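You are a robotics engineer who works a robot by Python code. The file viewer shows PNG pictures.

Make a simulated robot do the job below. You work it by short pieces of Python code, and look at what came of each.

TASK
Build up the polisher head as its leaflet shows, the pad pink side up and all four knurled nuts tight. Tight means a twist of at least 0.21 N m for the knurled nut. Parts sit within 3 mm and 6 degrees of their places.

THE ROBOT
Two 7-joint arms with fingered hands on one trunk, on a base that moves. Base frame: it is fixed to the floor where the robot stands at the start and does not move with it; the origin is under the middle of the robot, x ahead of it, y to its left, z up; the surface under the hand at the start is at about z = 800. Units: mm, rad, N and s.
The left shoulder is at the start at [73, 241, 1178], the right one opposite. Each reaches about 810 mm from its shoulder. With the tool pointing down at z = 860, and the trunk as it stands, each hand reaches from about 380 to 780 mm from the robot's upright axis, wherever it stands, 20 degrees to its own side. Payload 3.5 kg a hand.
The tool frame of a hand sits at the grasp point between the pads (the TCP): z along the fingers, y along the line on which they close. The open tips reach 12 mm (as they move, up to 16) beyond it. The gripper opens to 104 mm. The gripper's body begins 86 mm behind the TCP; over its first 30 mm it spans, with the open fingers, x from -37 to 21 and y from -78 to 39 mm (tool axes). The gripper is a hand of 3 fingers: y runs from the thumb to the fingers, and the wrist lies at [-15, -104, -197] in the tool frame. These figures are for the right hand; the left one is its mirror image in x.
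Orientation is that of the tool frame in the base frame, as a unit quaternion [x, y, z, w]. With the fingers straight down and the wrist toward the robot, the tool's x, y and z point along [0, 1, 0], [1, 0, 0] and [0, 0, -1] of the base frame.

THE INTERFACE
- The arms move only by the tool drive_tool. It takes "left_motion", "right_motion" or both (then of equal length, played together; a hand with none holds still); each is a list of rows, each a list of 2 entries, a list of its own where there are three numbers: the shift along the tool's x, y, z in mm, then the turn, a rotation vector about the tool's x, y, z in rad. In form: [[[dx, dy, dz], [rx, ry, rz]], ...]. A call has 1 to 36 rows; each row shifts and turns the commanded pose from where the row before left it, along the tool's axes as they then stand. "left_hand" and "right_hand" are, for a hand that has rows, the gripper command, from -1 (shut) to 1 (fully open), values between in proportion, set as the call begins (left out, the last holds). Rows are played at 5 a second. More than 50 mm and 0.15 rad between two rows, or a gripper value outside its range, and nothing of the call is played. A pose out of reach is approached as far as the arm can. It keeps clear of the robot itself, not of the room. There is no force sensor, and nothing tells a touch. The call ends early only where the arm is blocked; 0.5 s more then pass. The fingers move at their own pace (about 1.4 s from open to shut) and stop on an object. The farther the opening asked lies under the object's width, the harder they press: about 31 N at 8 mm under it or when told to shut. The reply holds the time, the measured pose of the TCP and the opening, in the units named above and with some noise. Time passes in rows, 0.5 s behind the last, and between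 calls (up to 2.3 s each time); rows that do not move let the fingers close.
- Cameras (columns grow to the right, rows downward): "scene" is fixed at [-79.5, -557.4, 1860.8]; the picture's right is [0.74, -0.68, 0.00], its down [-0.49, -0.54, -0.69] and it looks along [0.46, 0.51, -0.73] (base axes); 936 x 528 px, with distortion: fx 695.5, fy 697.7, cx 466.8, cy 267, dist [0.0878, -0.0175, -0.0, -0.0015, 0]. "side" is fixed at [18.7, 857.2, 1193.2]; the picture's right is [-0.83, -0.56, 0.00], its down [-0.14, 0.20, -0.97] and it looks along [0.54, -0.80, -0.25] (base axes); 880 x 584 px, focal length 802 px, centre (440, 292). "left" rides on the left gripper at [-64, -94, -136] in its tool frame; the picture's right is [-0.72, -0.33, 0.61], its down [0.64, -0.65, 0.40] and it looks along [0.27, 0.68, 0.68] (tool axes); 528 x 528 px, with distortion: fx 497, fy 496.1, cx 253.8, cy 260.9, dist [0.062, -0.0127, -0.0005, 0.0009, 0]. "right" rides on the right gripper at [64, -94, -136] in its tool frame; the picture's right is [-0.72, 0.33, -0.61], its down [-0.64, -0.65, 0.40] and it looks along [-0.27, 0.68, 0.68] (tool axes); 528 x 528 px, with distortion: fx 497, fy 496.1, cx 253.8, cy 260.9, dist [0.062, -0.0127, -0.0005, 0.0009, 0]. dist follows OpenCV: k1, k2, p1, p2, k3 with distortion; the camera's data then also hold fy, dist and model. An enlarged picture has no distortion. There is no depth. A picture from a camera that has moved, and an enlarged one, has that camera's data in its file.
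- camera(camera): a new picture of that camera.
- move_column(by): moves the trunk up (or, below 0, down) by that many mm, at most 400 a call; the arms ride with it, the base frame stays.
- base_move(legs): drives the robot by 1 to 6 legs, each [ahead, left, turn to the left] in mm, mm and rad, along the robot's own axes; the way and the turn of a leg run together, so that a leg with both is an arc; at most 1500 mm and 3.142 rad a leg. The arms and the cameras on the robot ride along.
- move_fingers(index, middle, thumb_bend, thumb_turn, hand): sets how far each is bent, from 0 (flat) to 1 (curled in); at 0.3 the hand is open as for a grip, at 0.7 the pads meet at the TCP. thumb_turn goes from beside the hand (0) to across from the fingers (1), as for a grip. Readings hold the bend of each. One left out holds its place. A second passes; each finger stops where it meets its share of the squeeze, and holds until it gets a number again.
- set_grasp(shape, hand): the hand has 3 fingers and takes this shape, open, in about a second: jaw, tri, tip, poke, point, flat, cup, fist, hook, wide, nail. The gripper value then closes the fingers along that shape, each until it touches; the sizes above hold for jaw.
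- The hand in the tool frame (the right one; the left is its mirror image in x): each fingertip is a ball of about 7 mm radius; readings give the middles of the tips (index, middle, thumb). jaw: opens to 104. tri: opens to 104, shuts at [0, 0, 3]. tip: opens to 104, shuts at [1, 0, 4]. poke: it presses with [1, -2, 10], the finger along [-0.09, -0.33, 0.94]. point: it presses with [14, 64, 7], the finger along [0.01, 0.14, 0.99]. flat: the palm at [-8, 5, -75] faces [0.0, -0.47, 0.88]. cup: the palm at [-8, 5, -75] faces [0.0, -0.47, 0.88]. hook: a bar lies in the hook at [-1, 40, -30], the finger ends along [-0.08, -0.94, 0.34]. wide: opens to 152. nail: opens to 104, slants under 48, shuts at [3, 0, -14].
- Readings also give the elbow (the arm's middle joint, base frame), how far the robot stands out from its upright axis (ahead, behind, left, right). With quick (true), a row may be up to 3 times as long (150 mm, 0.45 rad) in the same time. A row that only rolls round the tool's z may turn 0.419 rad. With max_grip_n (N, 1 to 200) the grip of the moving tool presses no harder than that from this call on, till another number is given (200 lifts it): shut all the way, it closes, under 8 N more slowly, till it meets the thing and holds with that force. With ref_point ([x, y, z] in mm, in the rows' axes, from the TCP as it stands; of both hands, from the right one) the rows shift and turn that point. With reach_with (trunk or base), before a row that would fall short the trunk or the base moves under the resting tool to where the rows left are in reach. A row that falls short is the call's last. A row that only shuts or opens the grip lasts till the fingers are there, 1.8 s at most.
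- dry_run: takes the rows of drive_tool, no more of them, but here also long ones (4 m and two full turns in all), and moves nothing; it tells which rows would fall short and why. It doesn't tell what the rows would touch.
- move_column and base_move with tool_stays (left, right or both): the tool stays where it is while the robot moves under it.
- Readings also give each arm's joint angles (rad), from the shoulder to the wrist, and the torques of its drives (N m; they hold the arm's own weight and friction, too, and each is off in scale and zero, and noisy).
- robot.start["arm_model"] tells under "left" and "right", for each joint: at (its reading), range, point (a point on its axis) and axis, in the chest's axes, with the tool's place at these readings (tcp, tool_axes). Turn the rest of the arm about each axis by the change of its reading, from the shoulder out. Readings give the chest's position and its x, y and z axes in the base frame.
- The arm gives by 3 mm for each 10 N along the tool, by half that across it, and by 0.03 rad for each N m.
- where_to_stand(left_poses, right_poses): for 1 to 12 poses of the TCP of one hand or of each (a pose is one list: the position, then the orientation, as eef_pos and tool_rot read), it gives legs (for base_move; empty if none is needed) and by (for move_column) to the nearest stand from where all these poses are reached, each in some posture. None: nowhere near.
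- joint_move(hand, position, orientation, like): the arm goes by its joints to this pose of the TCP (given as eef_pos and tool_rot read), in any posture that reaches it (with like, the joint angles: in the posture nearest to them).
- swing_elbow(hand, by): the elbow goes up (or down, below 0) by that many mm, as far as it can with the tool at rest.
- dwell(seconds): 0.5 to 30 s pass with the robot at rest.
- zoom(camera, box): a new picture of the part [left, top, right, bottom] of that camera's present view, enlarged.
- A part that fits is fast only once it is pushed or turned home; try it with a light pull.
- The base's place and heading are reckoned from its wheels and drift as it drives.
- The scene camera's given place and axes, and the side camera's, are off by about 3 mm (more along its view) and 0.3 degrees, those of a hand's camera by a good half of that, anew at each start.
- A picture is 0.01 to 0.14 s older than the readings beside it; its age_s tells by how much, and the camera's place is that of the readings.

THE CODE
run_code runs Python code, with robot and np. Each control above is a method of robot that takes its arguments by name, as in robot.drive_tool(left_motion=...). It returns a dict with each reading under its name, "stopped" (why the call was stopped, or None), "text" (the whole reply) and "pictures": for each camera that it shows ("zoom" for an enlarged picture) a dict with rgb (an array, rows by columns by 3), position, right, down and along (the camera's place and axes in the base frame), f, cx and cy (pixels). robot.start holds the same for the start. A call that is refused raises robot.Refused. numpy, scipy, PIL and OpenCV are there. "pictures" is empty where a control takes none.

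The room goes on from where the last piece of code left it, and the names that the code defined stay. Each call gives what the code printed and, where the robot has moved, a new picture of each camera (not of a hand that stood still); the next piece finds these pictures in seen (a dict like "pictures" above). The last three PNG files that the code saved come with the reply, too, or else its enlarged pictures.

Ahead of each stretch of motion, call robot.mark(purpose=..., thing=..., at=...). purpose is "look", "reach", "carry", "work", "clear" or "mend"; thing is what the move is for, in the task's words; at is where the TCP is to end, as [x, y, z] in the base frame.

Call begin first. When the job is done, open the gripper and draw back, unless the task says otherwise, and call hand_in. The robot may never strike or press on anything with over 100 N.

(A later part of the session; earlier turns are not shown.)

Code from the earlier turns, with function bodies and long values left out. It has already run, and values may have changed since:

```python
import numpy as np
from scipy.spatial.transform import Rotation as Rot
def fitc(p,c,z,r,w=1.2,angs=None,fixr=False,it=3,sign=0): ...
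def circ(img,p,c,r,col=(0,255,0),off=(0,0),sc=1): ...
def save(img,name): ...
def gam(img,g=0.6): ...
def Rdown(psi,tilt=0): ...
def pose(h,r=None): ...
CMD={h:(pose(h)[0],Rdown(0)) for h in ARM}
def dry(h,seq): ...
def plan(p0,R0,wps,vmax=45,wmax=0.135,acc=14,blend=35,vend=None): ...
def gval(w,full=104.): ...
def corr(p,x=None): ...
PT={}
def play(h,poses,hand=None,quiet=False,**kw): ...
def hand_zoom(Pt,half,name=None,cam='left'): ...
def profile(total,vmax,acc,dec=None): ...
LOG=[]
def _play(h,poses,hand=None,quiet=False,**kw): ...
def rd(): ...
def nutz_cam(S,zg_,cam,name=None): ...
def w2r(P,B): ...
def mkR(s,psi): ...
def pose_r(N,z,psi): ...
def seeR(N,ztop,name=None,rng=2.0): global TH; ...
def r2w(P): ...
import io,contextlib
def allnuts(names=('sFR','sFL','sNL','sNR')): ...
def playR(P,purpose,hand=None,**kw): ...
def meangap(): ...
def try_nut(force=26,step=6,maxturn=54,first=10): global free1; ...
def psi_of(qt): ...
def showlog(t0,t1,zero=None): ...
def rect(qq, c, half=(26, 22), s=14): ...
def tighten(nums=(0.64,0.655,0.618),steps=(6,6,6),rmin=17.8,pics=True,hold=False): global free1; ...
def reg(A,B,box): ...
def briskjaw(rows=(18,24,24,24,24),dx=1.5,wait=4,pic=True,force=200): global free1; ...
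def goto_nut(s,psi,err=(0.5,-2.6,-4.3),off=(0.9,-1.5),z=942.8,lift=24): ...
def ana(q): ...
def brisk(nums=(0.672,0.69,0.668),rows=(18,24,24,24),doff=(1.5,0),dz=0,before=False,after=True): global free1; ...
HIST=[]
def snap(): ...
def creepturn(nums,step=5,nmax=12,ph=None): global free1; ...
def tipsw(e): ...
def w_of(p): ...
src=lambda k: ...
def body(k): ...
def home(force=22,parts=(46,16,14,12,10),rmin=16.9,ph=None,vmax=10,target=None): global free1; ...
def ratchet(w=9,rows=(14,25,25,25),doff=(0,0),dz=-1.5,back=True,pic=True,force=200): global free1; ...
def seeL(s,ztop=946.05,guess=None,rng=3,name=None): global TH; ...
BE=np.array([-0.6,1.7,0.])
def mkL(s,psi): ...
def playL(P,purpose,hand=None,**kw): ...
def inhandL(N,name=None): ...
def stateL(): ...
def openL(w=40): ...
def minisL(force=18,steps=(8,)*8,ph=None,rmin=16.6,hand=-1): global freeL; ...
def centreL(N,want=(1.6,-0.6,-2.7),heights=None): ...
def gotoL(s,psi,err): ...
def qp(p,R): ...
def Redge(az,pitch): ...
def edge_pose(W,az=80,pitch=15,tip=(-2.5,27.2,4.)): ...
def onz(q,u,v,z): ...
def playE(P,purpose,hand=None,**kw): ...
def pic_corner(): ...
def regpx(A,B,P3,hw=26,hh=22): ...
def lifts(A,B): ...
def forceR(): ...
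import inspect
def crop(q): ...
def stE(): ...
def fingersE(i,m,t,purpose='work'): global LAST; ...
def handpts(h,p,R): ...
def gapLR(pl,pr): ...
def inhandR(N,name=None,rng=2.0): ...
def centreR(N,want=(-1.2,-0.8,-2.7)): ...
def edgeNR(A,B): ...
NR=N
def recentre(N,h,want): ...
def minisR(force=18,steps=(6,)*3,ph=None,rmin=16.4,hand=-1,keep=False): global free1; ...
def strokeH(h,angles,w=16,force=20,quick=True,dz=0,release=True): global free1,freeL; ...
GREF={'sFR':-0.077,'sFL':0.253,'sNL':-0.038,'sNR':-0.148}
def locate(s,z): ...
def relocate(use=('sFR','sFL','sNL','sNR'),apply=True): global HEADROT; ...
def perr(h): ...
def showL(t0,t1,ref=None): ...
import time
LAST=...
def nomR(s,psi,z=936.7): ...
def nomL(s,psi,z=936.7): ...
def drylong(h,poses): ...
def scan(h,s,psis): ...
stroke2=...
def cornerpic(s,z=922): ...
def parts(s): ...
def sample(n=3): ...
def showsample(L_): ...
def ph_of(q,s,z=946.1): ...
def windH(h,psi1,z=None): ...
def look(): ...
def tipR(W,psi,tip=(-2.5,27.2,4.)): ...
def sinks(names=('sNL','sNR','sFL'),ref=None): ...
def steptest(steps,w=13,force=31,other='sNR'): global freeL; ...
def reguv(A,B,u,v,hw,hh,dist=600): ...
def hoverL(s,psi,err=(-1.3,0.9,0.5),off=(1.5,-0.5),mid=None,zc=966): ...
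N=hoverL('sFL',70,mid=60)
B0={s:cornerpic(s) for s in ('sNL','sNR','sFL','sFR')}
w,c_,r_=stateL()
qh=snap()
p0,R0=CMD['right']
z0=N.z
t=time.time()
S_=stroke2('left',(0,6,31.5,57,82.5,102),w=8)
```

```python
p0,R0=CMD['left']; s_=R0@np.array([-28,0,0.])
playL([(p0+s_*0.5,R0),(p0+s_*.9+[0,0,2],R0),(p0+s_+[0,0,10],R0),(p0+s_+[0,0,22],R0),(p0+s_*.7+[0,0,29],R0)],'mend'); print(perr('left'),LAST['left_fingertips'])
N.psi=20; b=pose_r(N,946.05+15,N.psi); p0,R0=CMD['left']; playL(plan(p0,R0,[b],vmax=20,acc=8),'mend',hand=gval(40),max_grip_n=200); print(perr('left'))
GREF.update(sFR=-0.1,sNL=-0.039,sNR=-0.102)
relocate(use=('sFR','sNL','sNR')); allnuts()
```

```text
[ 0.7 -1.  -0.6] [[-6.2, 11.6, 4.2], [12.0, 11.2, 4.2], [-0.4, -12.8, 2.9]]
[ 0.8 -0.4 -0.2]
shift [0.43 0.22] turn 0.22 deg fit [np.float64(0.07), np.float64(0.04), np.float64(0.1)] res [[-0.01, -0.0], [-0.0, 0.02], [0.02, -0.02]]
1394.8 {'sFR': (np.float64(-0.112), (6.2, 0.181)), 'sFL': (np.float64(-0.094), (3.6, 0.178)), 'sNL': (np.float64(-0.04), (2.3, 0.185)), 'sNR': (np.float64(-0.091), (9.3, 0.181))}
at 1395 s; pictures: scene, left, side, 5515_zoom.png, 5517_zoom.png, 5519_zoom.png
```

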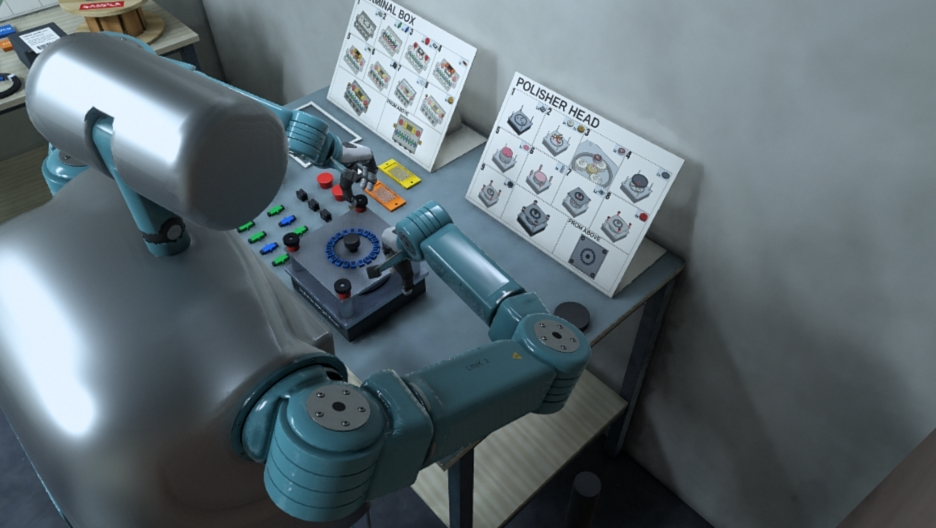

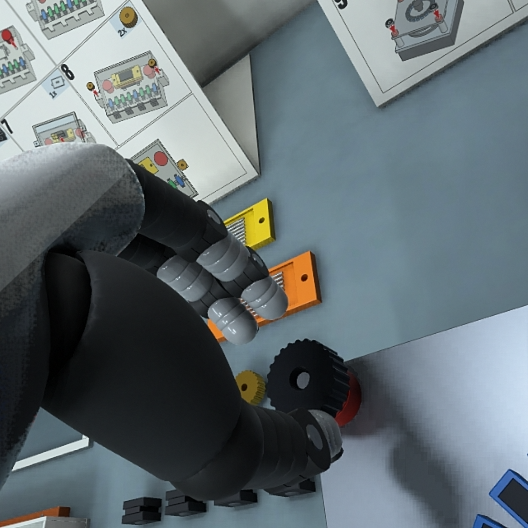

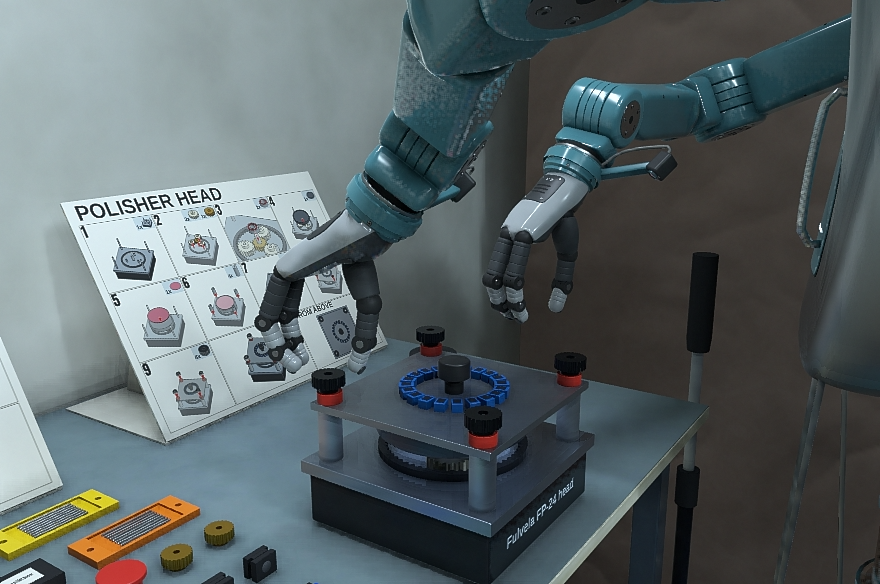

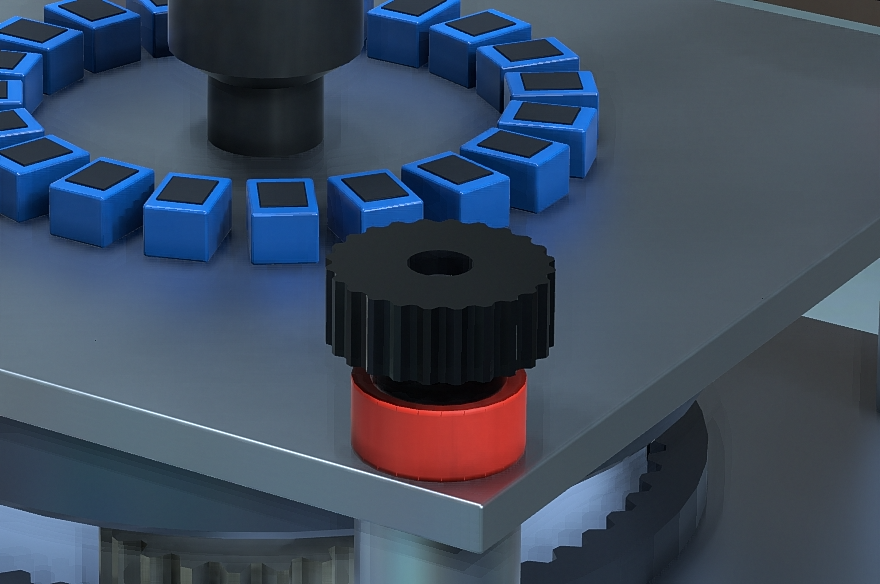

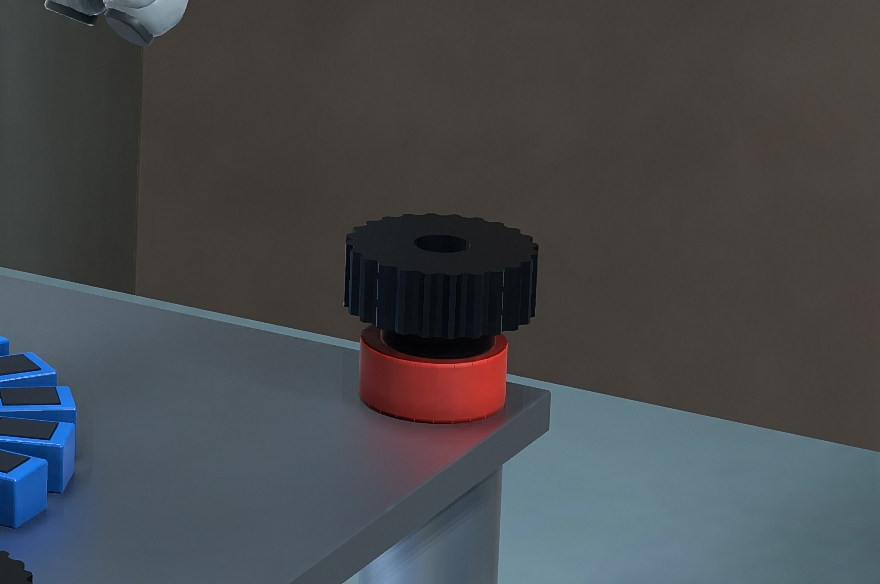

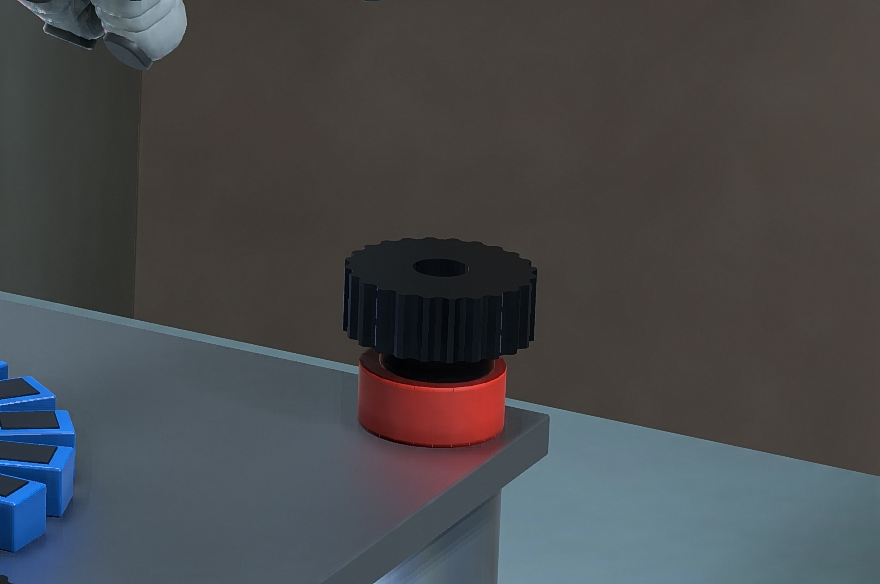

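```python
GREF.update(sFR=-0.112,sFL=-0.094,sNL=-0.04,sNR=-0.091); print('held',ana(S_['held']))
def gapsB(names=('sFR','sFL','sNL','sNR')):
    out={}
    for s in names:
        with contextlib.redirect_stdout(io.StringIO()): out[s]=nutz_cam(PT[s],930.1,'side')-930.2
    return out
def touchtest(names=('sFR','sFL','sNL','sNR'),W=(405,200),psi=70):
    global B0
    B0={s:cornerpic(s) for s in names}; g0=gapsB(names); p0,R0=CMD['right']; a=tipR([*W,945],psi); b=tipR([*W,927.3],psi)
    P=plan(p0,R0,[(a[0],a[1],8),(b[0],b[1])],vmax=24,acc=7,vend=4); d=dry('right',P)['text']; assert 'short' not in d,d
    robot.mark(purpose='look',thing='knurled nut',at=r2w(b[0]).tolist()); play('right',P,quiet=True)
    sk=sinks(names); g1=gapsB(names); print('sinks',sk,{s:round(float(g1[s]-g0[s]),3) for s in names},perr('right')); return sk
sk=touchtest()
```

```text
held (np.float64(-0.129), 5.8, np.float64(0.14))
sinks {'sFR': -0.075, 'sFL': 0.009, 'sNL': -0.048, 'sNR': -0.179} {'sFR': -0.082, 'sFL': 0.018, 'sNL': -0.067, 'sNR': -0.188} [0.4 0.6 1.5]
at 1397 s; pictures: scene, right, side, 5542_zoom.png, 5544_zoom.png, 5546_zoom.png
```

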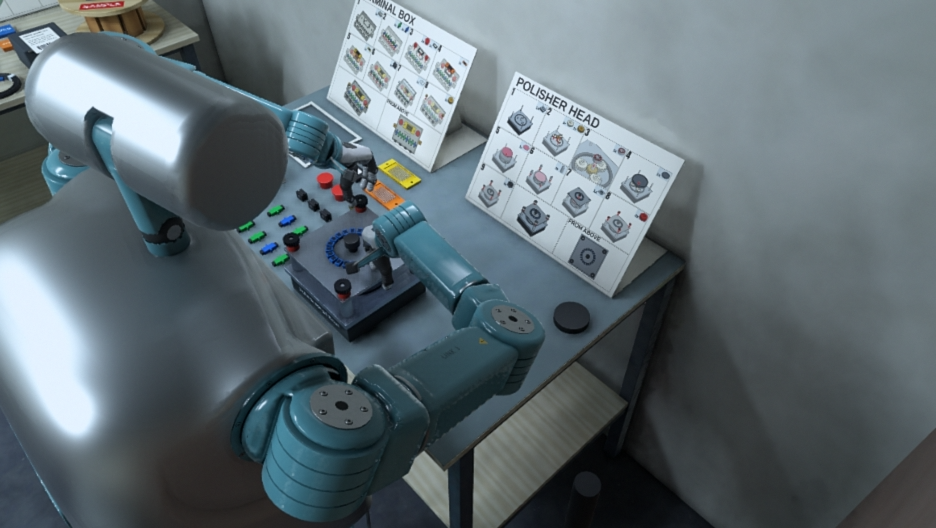

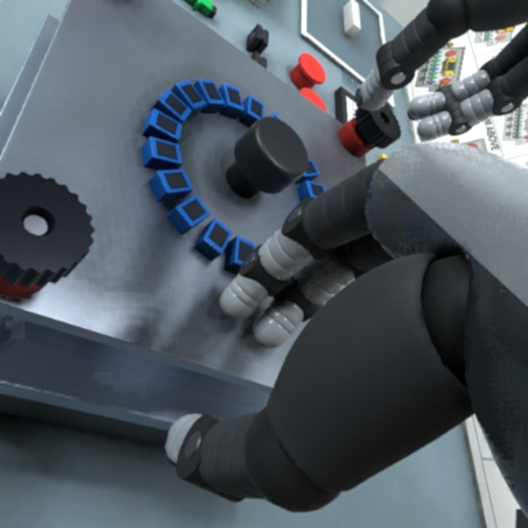

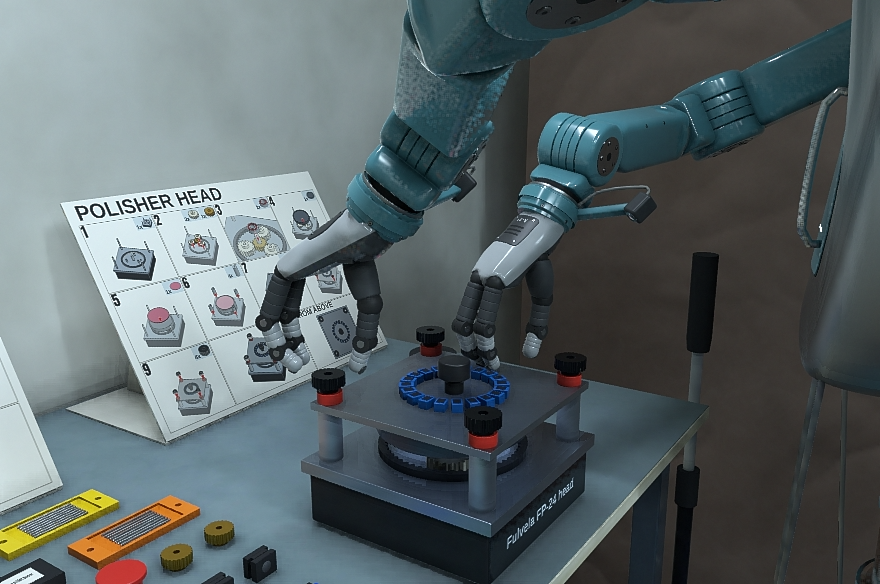

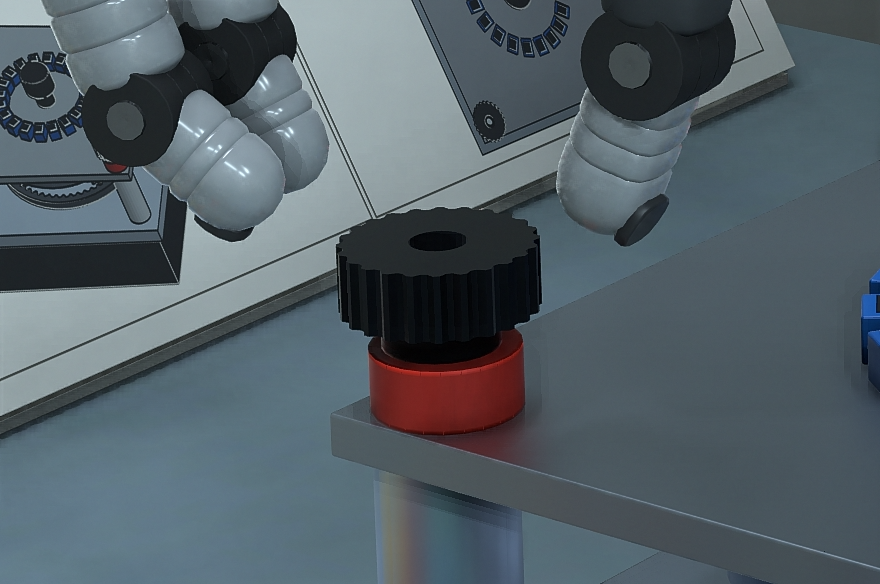

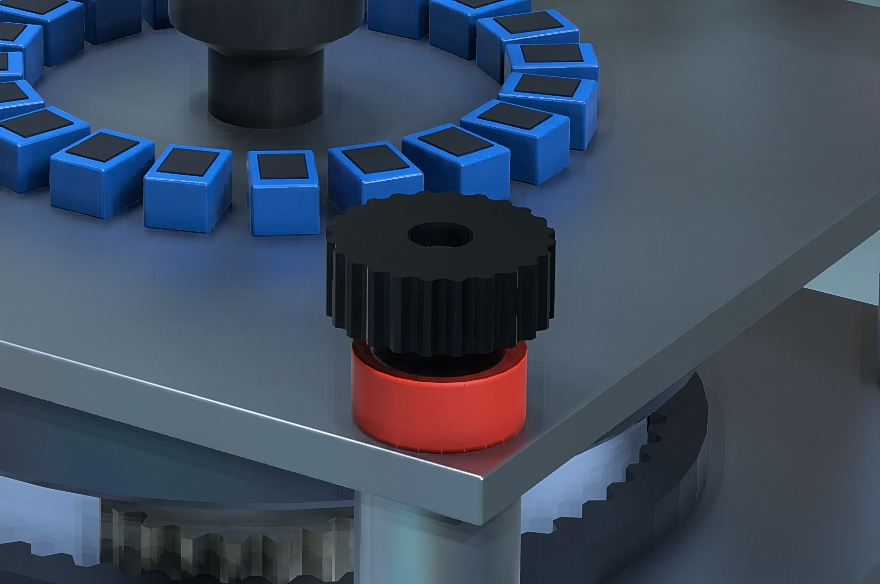

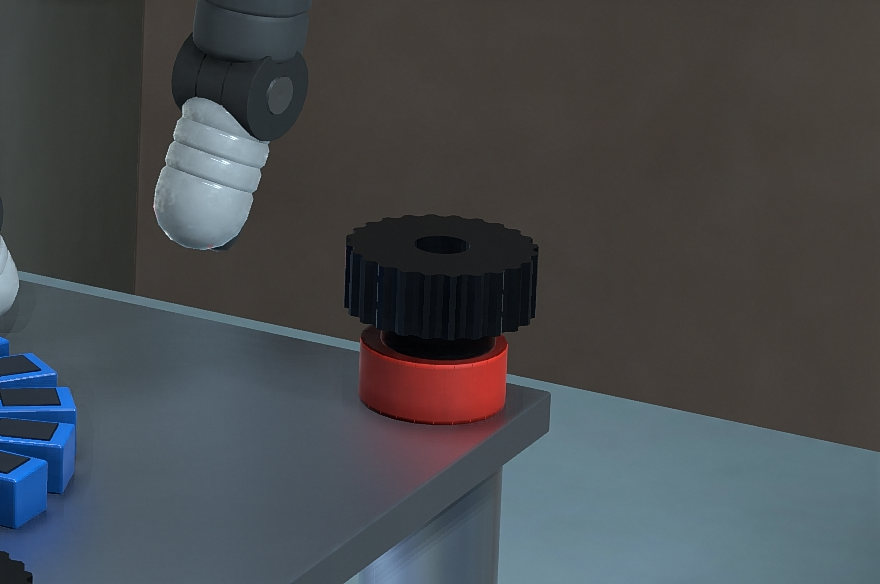

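```python
last=None
for e in LOG:
    if 'robot x, y, heading' in e:
        b=tuple(np.round(e['robot x, y, heading'],2)); 
        if last is None or abs(b[2]-last[2])>0.1 or abs(b[1]-last[1])>20:
            print(e['clock'],b,'left',e['left_eef_pos'],e['left_tool_rot'],'right',e['right_eef_pos'],'chest',e['chest position'],e['stands out']); last=b
print(LAST['robot x, y, heading'],LAST['stands out'],LAST['chest position'])
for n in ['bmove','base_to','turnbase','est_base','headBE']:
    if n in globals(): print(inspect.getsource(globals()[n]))
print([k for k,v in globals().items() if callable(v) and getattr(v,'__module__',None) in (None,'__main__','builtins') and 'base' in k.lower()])
q=lambda R: Rot.from_matrix(R).as_quat().tolist()
poses=[list(nomR(s,p)[0])+q(Rdown(p)) for s in ('sFR','sFL','sNL') for p in (135,100,65,30)]
r=robot.where_to_stand(right_poses=poses); print(r['text'][:400])
```

```text
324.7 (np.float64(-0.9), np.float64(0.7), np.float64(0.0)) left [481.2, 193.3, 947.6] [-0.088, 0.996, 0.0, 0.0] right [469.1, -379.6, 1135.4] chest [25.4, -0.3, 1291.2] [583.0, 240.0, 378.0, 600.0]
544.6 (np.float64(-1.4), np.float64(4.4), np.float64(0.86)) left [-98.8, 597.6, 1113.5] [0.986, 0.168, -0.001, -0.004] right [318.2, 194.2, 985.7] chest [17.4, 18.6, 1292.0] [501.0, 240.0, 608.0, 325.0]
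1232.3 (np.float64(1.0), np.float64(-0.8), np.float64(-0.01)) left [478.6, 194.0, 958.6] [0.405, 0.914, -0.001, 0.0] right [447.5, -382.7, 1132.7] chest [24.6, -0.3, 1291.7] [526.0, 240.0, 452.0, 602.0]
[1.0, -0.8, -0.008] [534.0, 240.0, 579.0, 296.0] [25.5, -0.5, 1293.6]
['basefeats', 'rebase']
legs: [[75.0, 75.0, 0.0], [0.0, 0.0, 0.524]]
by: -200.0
at 1397 s; pictures: scene, side
```

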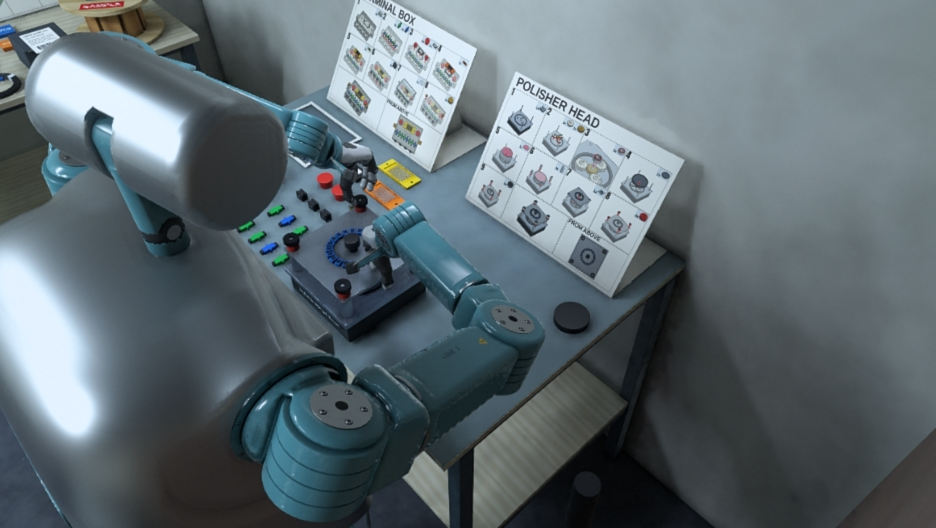

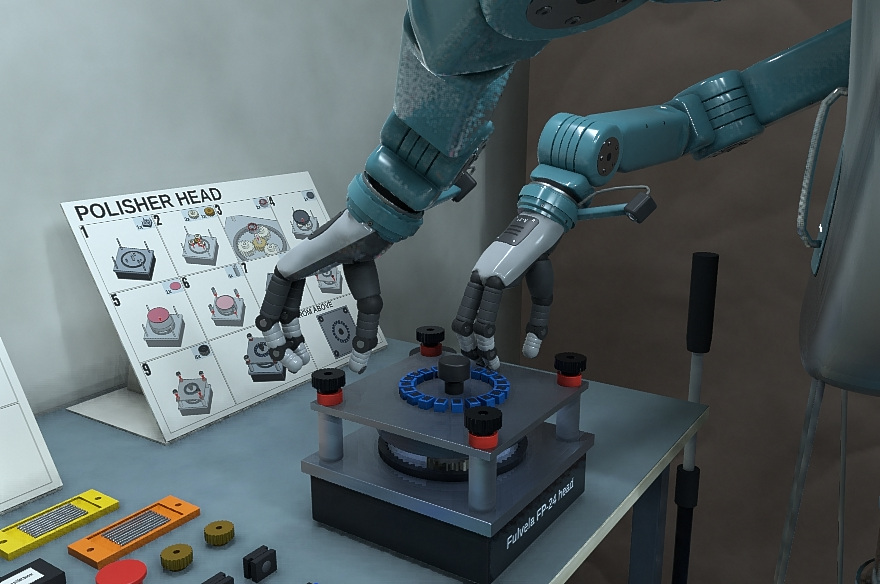

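```python
p0,R0=CMD['left']; PKL=np.array([388,465,1113.])
P=plan(p0,R0,[(p0+[0,5,40],R0,20),(PKL,Rdown(21))],vmax=42,acc=10); assert 'short' not in dry('left',P)['text']
robot.mark(purpose='clear',thing='knurled nut',at=PKL.tolist()); play('left',P,quiet=True)
p0,R0=CMD['right']; P=plan(p0,R0,[(p0+[0,0,35],R0,15),(np.array([420,175,990.]),Rdown(80))],vmax=30,acc=9); playR(P,'reach',quiet=True)
robot.mark(purpose='reach',thing='knurled nut',at=[420,175,990])
r=robot.base_move(legs=[[0,0,0.86]],tool_stays='right'); LAST=r; print(r['stopped'],r['robot x, y, heading'],r['right_eef_pos'],r['left_eef_pos'],r['clock'])
CMD['left']=pose('left'); print((pose('right')[0]-CMD['right'][0]).round(1)); CMD['right']=pose('right')
for s in ('sFR','sFL','sNL'): scan('right',s,list(range(165,-1,-15)))
```

```text
None [-2.6, -0.7, 0.875] [416.4, 184.2, 989.5] [-113.3, 593.7, 1112.5] 1407.9
[-3.6  9.2 -0.5]
right sFR 165 -> 0 every row is in reach
right sFL 165 -> 0 right hand would fall short: row 2, 3, 4 (row 2: the arm is stretched; short by 14.0 mm and 0.105 rad; another posture of the arm reaches the last pose; with reach_with the robot looks for a place from which the rows are in reach)
right sNL 165 -> 0 every row is in reach
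at 1408 s; pictures: scene, right, left, side
```

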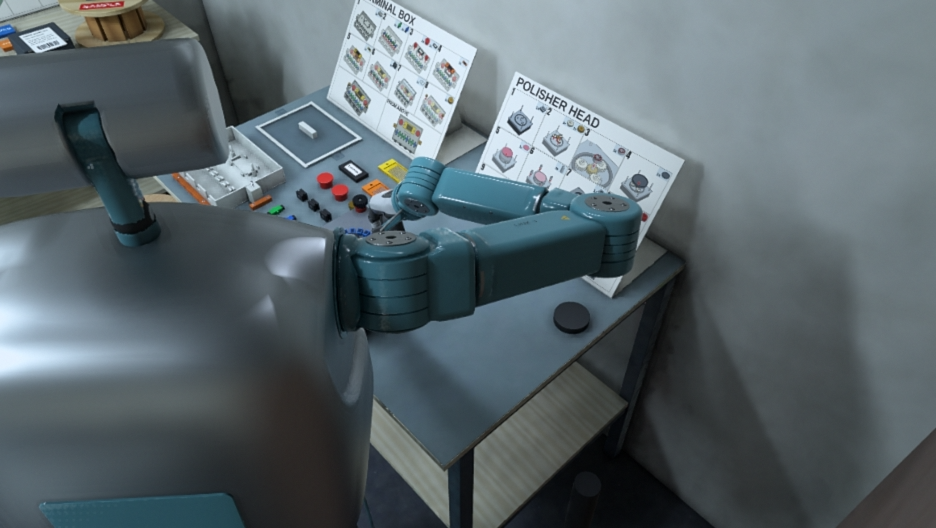

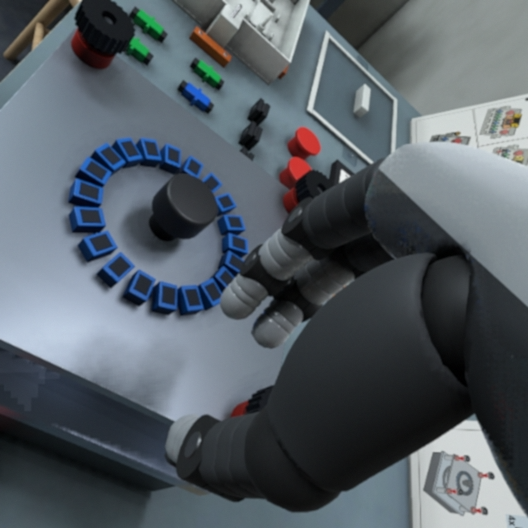

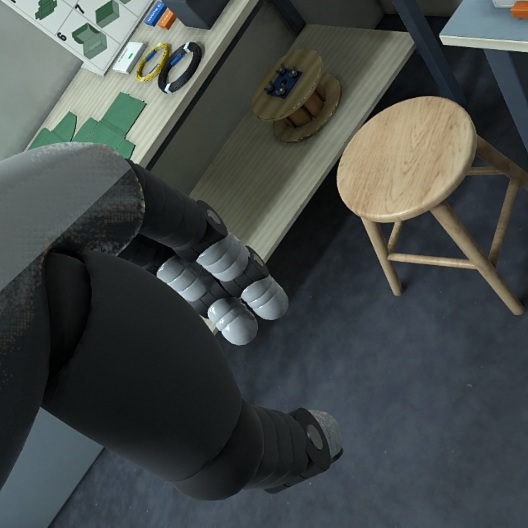

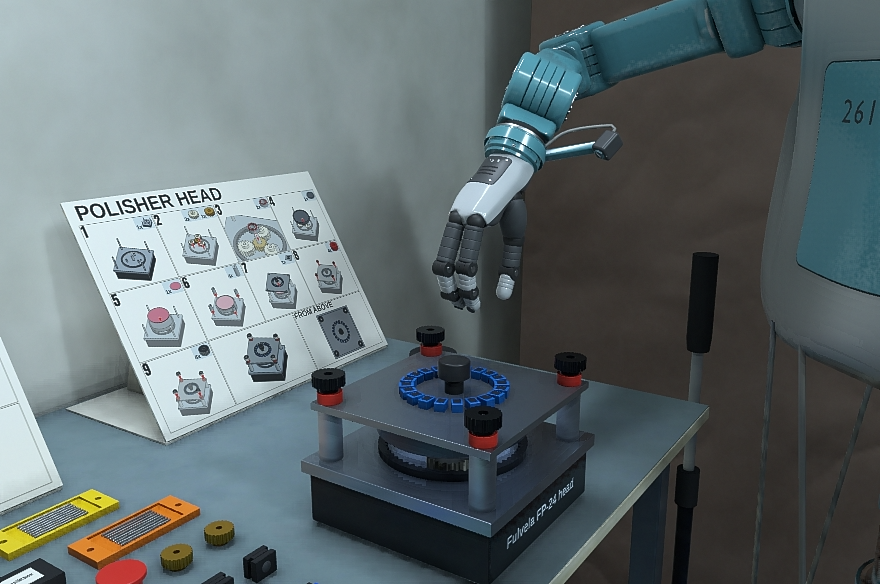

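```python
import inspect
print(BE, CMD['right'][0], pose('right')[0], LAST.get('base'))
print({k:v for k,v in LAST.items() if k not in('text','pictures')})
```

```text
[-0.6  1.7  0. ] [416.4 184.2 989.5] [416.4 184.2 989.5] None
{'stopped': None, 'clock': 1407.9, 'left_eef_pos': [-113.3, 593.7, 1112.5], 'left_tool_rot': [0.16, 0.987, -0.002, 0.002], 'left_gripper_width': 37.0, 'left_shape': 'jaw', 'left_bend': [0.55, 0.55, 0.55, 1.0], 'left_fingertips': [[-6.1, 27.2, 4.4], [10.7, 26.9, 4.7], [0.0, -28.0, 2.8]], 'left_joint angles': [1.904, 1.761, -1.731, 2.213, 1.107, -1.248, 0.888], 'left_joint torques': [4.02, -2.99, 3.37, -0.15, -0.39, 0.47, 0.12], 'left_elbow': [-404.1, 363.5, 1278.1], 'right_eef_pos': [416.4, 184.2, 989.5], 'right_tool_rot': [0.074, 0.997, 0.001, -0.002], 'right_gripper_width': 40.3, 'right_shape': 'jaw', 'right_bend': [0.55, 0.55, 0.54, 1.0], 'right_fingertips': [[6.2, 26.9, 4.3], [-11.6, 26.5, 4.2], [0.0, -28.4, 3.4]], 'right_joint angles': [1.152, 1.145, -1.415, 2.244, 0.834, -0.935, 0.705], 'right_joint torques': [6.28, 2.95, 7.36, 3.89, -0.39, 0.57, 0.05], 'right_elbow': [500.0, -185.5, 1224.4], 'trunk travel left (down, up)': [-387.0, 368.0], 'robot x, y, heading': [-2.6, -0.7, 0.875], 'stands out': [474.0, 240.0, 605.0, 568.0], 'chest position': [15.7, 19.0, 1292.2], 'chest axes': [[0.6423, 0.7634, -0.0687], [-0.7652, 0.6438, 0.0], [0.0443, 0.0526, 0.9976]]}
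at 1408 s; pictures: none, as the robot has not moved
```

```python
from PIL import Image
a=robot.camera(camera='scene')['pictures']['scene']['rgb']; b=robot.camera(camera='side')['pictures']['side']['rgb']
Image.fromarray(a).save('sc.png'); Image.fromarray(b).save('sd.png')
allnuts()
```

```text
1407.9 {'sFR': (np.float64(-0.103), (6.2, 0.172)), 'sFL': (np.float64(-0.088), (3.6, 0.174)), 'sNL': (np.float64(-0.026), (2.2, 0.182)), 'sNR': (np.float64(-0.077), (9.4, 0.177))}
at 1408 s; pictures: sc.png, sd.png
```

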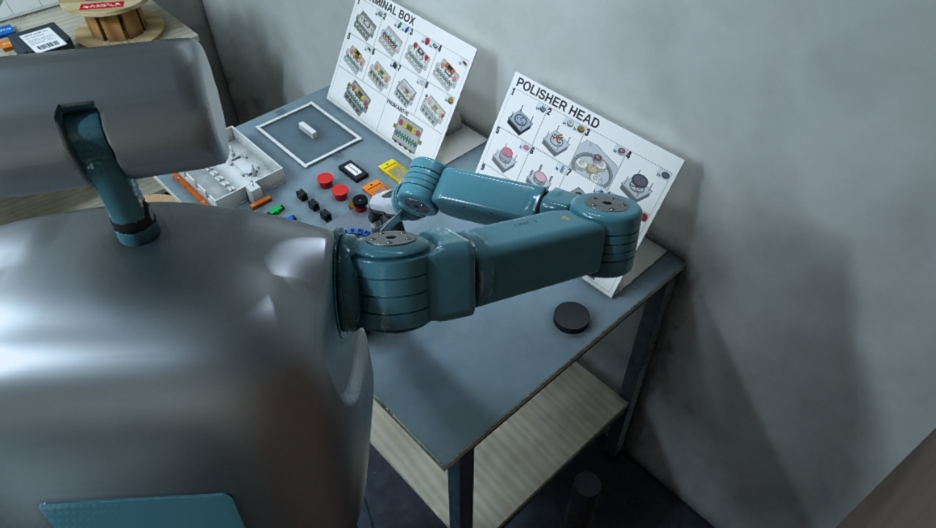

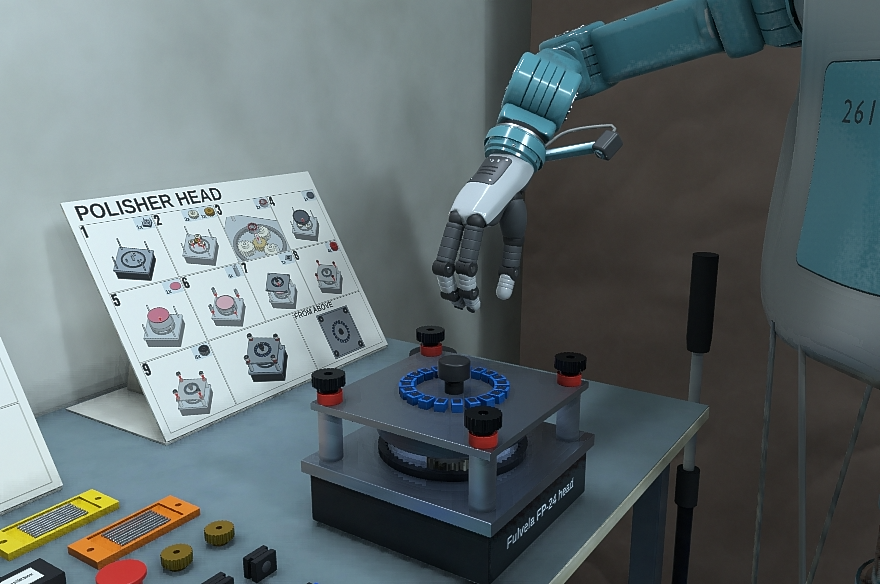

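```python
print(N.name,N.err, NR.err if 'NR' in globals() else None)
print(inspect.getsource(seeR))
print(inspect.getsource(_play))
for h in HIST[-14:]:
    print(h[0],h[1],list(h[2]))
M=mkR('sFR',128); M.off=np.array([-1,-.5]); 
a=pose_r(M,962,128); p0,R0=CMD['right']
P=plan(p0,R0,[(a[0]+[0,0,10],a[1],8),(a[0],a[1])],vmax=30,acc=8,vend=5)
print(len(P),dry('right',P)['text'][:300])
```

```text
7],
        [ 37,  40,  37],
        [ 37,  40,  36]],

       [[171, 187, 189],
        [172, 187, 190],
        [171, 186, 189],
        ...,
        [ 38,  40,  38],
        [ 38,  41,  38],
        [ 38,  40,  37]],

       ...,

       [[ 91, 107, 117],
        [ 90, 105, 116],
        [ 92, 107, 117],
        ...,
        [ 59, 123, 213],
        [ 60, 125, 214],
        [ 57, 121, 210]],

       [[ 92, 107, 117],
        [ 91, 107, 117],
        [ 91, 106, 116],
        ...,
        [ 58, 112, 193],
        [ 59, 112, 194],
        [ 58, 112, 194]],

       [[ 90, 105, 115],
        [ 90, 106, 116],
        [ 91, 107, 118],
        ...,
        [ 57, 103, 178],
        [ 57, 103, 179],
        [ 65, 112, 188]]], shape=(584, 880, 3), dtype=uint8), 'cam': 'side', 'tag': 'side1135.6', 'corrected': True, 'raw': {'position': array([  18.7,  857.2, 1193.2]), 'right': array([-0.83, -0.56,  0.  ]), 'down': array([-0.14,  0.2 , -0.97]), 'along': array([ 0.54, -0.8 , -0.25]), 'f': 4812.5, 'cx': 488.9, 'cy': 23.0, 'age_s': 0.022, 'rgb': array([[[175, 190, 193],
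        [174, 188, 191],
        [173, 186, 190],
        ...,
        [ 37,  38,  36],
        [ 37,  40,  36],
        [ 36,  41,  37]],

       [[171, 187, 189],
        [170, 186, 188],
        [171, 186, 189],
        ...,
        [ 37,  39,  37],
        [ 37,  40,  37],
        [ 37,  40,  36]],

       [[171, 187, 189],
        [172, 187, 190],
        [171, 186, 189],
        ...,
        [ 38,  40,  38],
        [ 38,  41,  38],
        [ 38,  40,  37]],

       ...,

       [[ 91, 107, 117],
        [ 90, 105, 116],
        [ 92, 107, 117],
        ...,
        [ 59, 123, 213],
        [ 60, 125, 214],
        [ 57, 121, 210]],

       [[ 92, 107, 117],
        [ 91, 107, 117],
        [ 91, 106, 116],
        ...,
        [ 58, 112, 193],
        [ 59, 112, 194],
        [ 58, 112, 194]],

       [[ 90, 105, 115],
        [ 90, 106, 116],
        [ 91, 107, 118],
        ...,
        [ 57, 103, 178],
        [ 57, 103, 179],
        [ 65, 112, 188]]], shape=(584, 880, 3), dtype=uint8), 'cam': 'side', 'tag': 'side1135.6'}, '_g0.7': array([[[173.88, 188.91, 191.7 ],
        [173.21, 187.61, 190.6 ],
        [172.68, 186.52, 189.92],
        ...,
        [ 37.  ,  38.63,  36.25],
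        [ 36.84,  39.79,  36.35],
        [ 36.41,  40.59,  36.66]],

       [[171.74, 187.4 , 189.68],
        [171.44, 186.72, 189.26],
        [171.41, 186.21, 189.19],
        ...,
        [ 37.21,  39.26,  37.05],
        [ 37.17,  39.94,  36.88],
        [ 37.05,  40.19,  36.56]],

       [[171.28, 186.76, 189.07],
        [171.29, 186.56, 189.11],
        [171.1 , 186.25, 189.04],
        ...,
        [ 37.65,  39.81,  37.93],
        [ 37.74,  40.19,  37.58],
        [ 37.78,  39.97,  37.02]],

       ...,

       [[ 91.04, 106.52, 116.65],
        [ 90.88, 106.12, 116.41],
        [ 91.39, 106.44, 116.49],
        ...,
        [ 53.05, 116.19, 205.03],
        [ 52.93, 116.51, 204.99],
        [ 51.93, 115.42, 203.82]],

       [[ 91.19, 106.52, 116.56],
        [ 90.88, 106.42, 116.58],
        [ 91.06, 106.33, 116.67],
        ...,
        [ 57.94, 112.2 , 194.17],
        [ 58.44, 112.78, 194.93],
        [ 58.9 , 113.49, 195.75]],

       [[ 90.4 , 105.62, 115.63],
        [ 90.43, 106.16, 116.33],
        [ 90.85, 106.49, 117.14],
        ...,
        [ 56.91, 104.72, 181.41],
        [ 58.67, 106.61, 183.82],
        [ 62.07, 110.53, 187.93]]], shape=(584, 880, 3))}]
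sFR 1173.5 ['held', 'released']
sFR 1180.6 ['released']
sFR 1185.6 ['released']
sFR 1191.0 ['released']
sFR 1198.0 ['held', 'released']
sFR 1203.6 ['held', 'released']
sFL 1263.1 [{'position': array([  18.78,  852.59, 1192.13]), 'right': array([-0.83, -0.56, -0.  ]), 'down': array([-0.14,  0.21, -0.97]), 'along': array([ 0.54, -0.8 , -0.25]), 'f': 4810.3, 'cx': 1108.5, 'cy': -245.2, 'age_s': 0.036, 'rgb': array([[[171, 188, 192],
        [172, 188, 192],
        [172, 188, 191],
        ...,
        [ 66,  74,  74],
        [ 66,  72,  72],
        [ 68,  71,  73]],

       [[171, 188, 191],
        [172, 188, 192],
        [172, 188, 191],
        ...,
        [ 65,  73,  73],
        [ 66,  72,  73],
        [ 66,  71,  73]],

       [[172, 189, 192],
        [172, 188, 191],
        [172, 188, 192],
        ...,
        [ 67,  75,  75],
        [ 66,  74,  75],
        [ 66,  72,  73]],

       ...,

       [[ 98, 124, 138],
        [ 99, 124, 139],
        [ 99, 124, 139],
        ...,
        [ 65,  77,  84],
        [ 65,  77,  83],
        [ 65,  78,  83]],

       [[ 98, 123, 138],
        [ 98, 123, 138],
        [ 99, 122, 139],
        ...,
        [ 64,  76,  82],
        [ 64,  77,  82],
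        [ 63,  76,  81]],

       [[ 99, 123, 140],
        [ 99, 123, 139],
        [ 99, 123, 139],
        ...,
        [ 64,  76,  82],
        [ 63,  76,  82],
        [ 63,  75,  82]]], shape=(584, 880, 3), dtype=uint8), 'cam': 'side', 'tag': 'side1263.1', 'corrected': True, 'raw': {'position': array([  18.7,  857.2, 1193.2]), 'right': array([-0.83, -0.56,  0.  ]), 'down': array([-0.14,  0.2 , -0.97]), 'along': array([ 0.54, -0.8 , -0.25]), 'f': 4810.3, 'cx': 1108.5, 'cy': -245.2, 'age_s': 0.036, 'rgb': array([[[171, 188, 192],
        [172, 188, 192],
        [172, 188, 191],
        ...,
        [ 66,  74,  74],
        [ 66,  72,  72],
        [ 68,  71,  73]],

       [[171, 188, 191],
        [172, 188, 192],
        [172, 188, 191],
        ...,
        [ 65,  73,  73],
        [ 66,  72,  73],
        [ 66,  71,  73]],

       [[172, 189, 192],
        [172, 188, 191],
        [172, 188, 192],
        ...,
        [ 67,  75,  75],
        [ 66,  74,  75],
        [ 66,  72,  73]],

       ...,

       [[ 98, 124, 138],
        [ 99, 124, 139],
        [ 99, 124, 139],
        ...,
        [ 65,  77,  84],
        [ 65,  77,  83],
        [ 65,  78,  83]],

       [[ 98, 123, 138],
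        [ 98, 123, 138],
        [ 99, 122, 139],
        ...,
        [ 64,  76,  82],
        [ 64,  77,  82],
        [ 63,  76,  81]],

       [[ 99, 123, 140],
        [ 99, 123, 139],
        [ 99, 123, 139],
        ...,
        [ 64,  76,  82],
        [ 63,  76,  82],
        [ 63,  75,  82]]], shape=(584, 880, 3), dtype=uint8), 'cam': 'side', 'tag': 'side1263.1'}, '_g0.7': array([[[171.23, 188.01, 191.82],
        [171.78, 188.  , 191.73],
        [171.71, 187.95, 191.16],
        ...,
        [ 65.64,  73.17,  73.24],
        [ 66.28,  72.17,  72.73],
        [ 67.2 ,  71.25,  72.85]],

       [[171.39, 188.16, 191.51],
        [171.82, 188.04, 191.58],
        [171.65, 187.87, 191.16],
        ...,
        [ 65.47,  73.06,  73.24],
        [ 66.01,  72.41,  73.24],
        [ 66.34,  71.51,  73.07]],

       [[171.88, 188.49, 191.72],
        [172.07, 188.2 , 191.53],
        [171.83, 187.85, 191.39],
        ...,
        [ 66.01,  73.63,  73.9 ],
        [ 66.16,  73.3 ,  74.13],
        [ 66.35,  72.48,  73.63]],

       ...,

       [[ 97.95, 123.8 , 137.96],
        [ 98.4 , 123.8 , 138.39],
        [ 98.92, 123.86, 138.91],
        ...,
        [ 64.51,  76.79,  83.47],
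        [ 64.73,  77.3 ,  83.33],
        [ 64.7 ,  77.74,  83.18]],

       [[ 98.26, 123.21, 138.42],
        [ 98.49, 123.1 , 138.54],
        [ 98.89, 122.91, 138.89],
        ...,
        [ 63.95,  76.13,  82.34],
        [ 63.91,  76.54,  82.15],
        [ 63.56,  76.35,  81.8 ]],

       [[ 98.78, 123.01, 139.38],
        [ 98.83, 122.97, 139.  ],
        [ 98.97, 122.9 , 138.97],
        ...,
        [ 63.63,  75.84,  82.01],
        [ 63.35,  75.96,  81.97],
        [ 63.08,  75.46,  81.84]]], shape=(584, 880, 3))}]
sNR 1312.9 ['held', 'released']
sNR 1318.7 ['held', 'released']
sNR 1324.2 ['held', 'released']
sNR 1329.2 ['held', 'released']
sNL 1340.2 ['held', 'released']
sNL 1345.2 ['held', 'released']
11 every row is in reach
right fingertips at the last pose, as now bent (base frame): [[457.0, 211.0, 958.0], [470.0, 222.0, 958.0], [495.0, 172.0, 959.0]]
at 1408 s; pictures: scene, side
```

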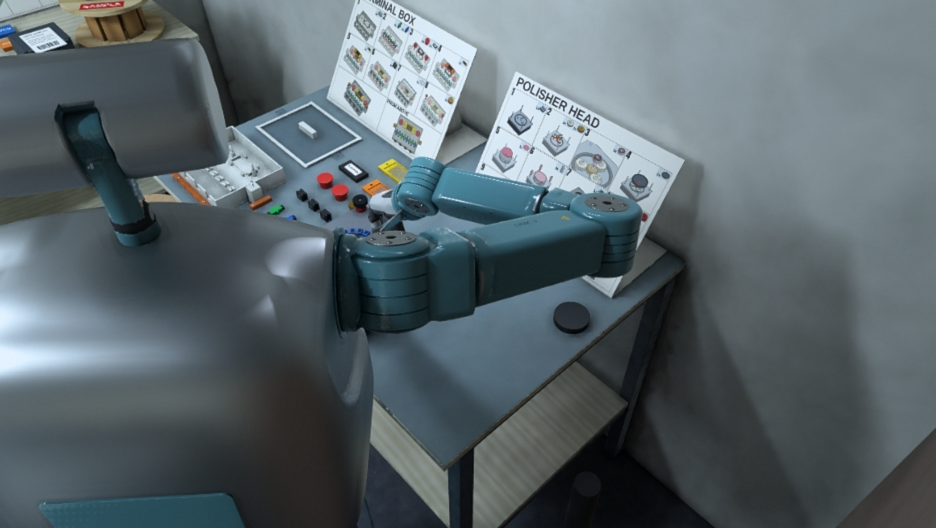

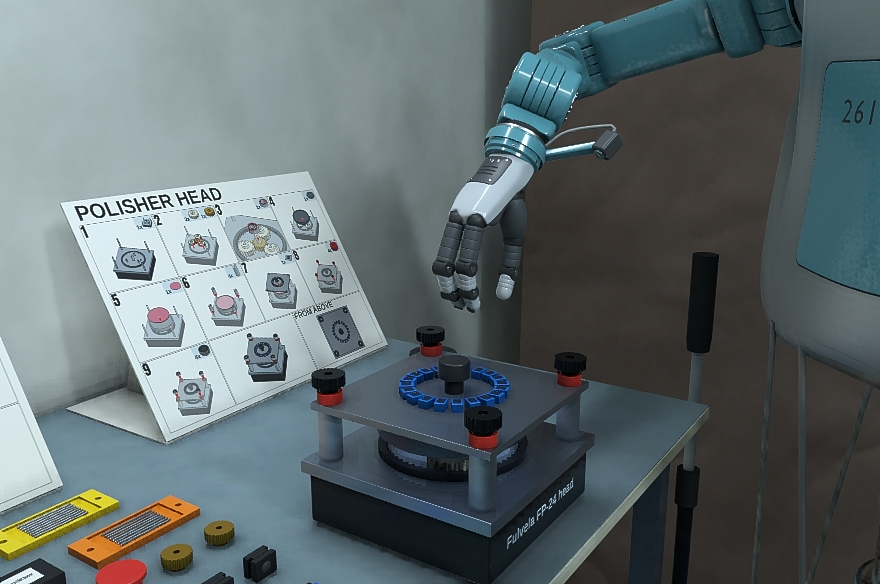

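```python
print({k:v.round(1).tolist() for k,v in NR.err.items()})
N=mkR('sFR',128); N.off=np.array([-1,-.5]); N.z=964
a=pose_r(N,964,128); p0,R0=CMD['right']
P=plan(p0,R0,[(a[0]+[0,0,10],a[1],8),(a[0],a[1])],vmax=30,acc=8,vend=5)
r=playR(P,'reach',quiet=True)
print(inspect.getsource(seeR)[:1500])
ih=inhandR(N,name='ih.png',rng=6.0); print(ih)
```

```text
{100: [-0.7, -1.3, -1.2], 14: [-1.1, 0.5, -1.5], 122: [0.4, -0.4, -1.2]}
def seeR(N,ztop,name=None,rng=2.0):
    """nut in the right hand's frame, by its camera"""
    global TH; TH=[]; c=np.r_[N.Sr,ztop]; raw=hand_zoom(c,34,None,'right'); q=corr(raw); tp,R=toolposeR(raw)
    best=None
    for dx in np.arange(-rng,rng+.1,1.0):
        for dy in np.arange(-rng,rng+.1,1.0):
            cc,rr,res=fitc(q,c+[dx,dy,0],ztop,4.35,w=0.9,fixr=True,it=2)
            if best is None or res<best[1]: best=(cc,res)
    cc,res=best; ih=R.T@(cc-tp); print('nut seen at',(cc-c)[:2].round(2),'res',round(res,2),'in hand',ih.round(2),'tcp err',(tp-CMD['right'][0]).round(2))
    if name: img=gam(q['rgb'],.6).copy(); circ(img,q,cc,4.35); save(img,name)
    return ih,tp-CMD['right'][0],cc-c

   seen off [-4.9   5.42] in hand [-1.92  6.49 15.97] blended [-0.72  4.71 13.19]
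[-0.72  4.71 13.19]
at 1410 s; pictures: scene, right, side, ih.png
```

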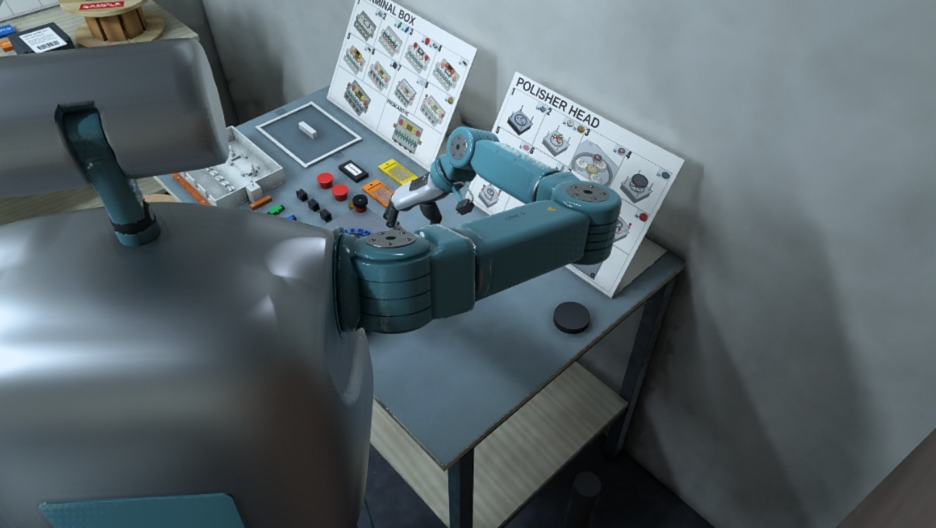

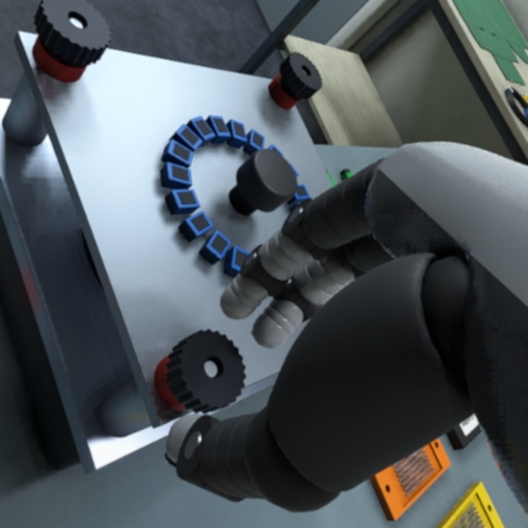

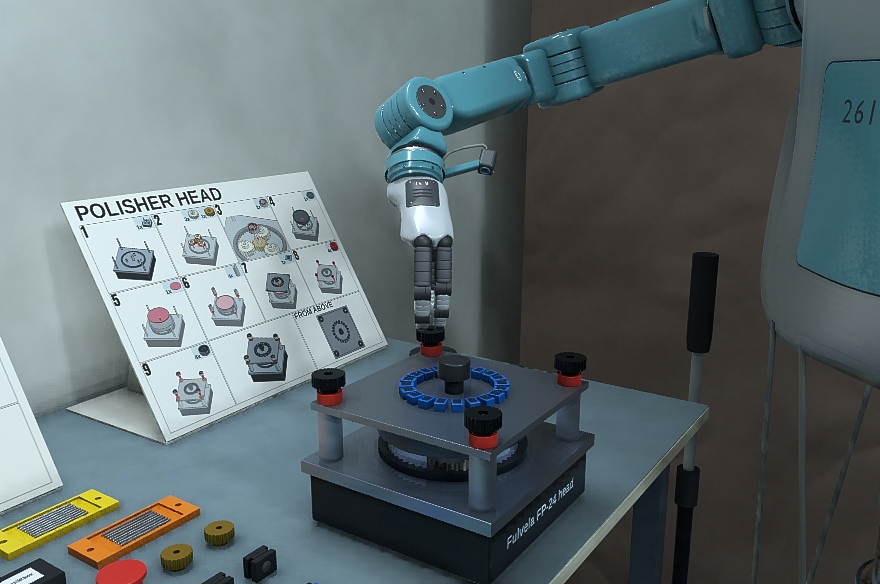

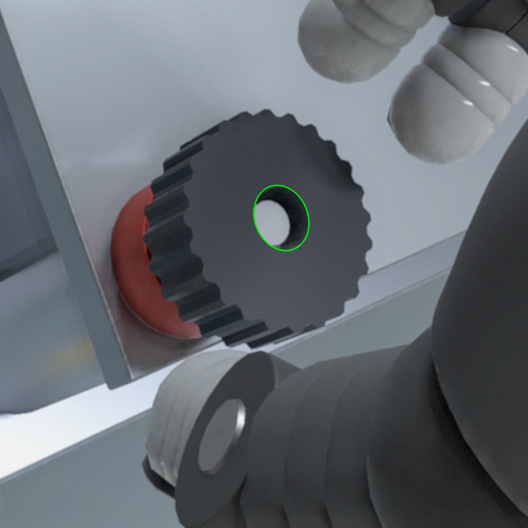

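```python
import io,contextlib
def bore(s,guess,rng=4.0,name=None):
    c=np.array(guess,float); raw=hand_zoom(c,30,None,'right'); q=corr(raw); best=None
    for dx in np.arange(-rng,rng+.1,1.0):
        for dy in np.arange(-rng,rng+.1,1.0):
            cc,rr,res=fitc(q,c+[dx,dy,0],c[2],4.35,w=0.9,fixr=True,it=2)
            # contrast score
            th=np.radians(np.arange(0,360,6)); ring=lambda r:np.stack([cc[0]+r*np.cos(th),cc[1]+r*np.sin(th),np.full(len(th),c[2])],-1)[:,None,:]
            if best is None or res<best[1]: best=(cc,res)
    cc,res=best
    if name: img=gam(q['rgb'],.6).copy(); circ(img,q,cc,4.35); save(img,name)
    return cc,res,q,raw
OB={}
for s in ('sFR','sNR','sNL'):
    g=w2r(np.r_[PT[s][:2],946.05],BE)+[-4.9,5.4,0]
    cc,res,q,raw=bore(s,g,name='b_'+s+'.png'); OB[s]=(cc,q,raw); print(s,(cc-w2r(np.r_[PT[s][:2],946.05],BE)).round(2),round(res,3))
```

```text
sFR [-4.83  5.46  0.  ] 0.053
sNR [-4.08  3.21  0.  ] 0.04
sNL [-6.88  4.22  0.  ] 0.048
at 1410 s; pictures: b_sFR.png, b_sNR.png, b_sNL.png
```

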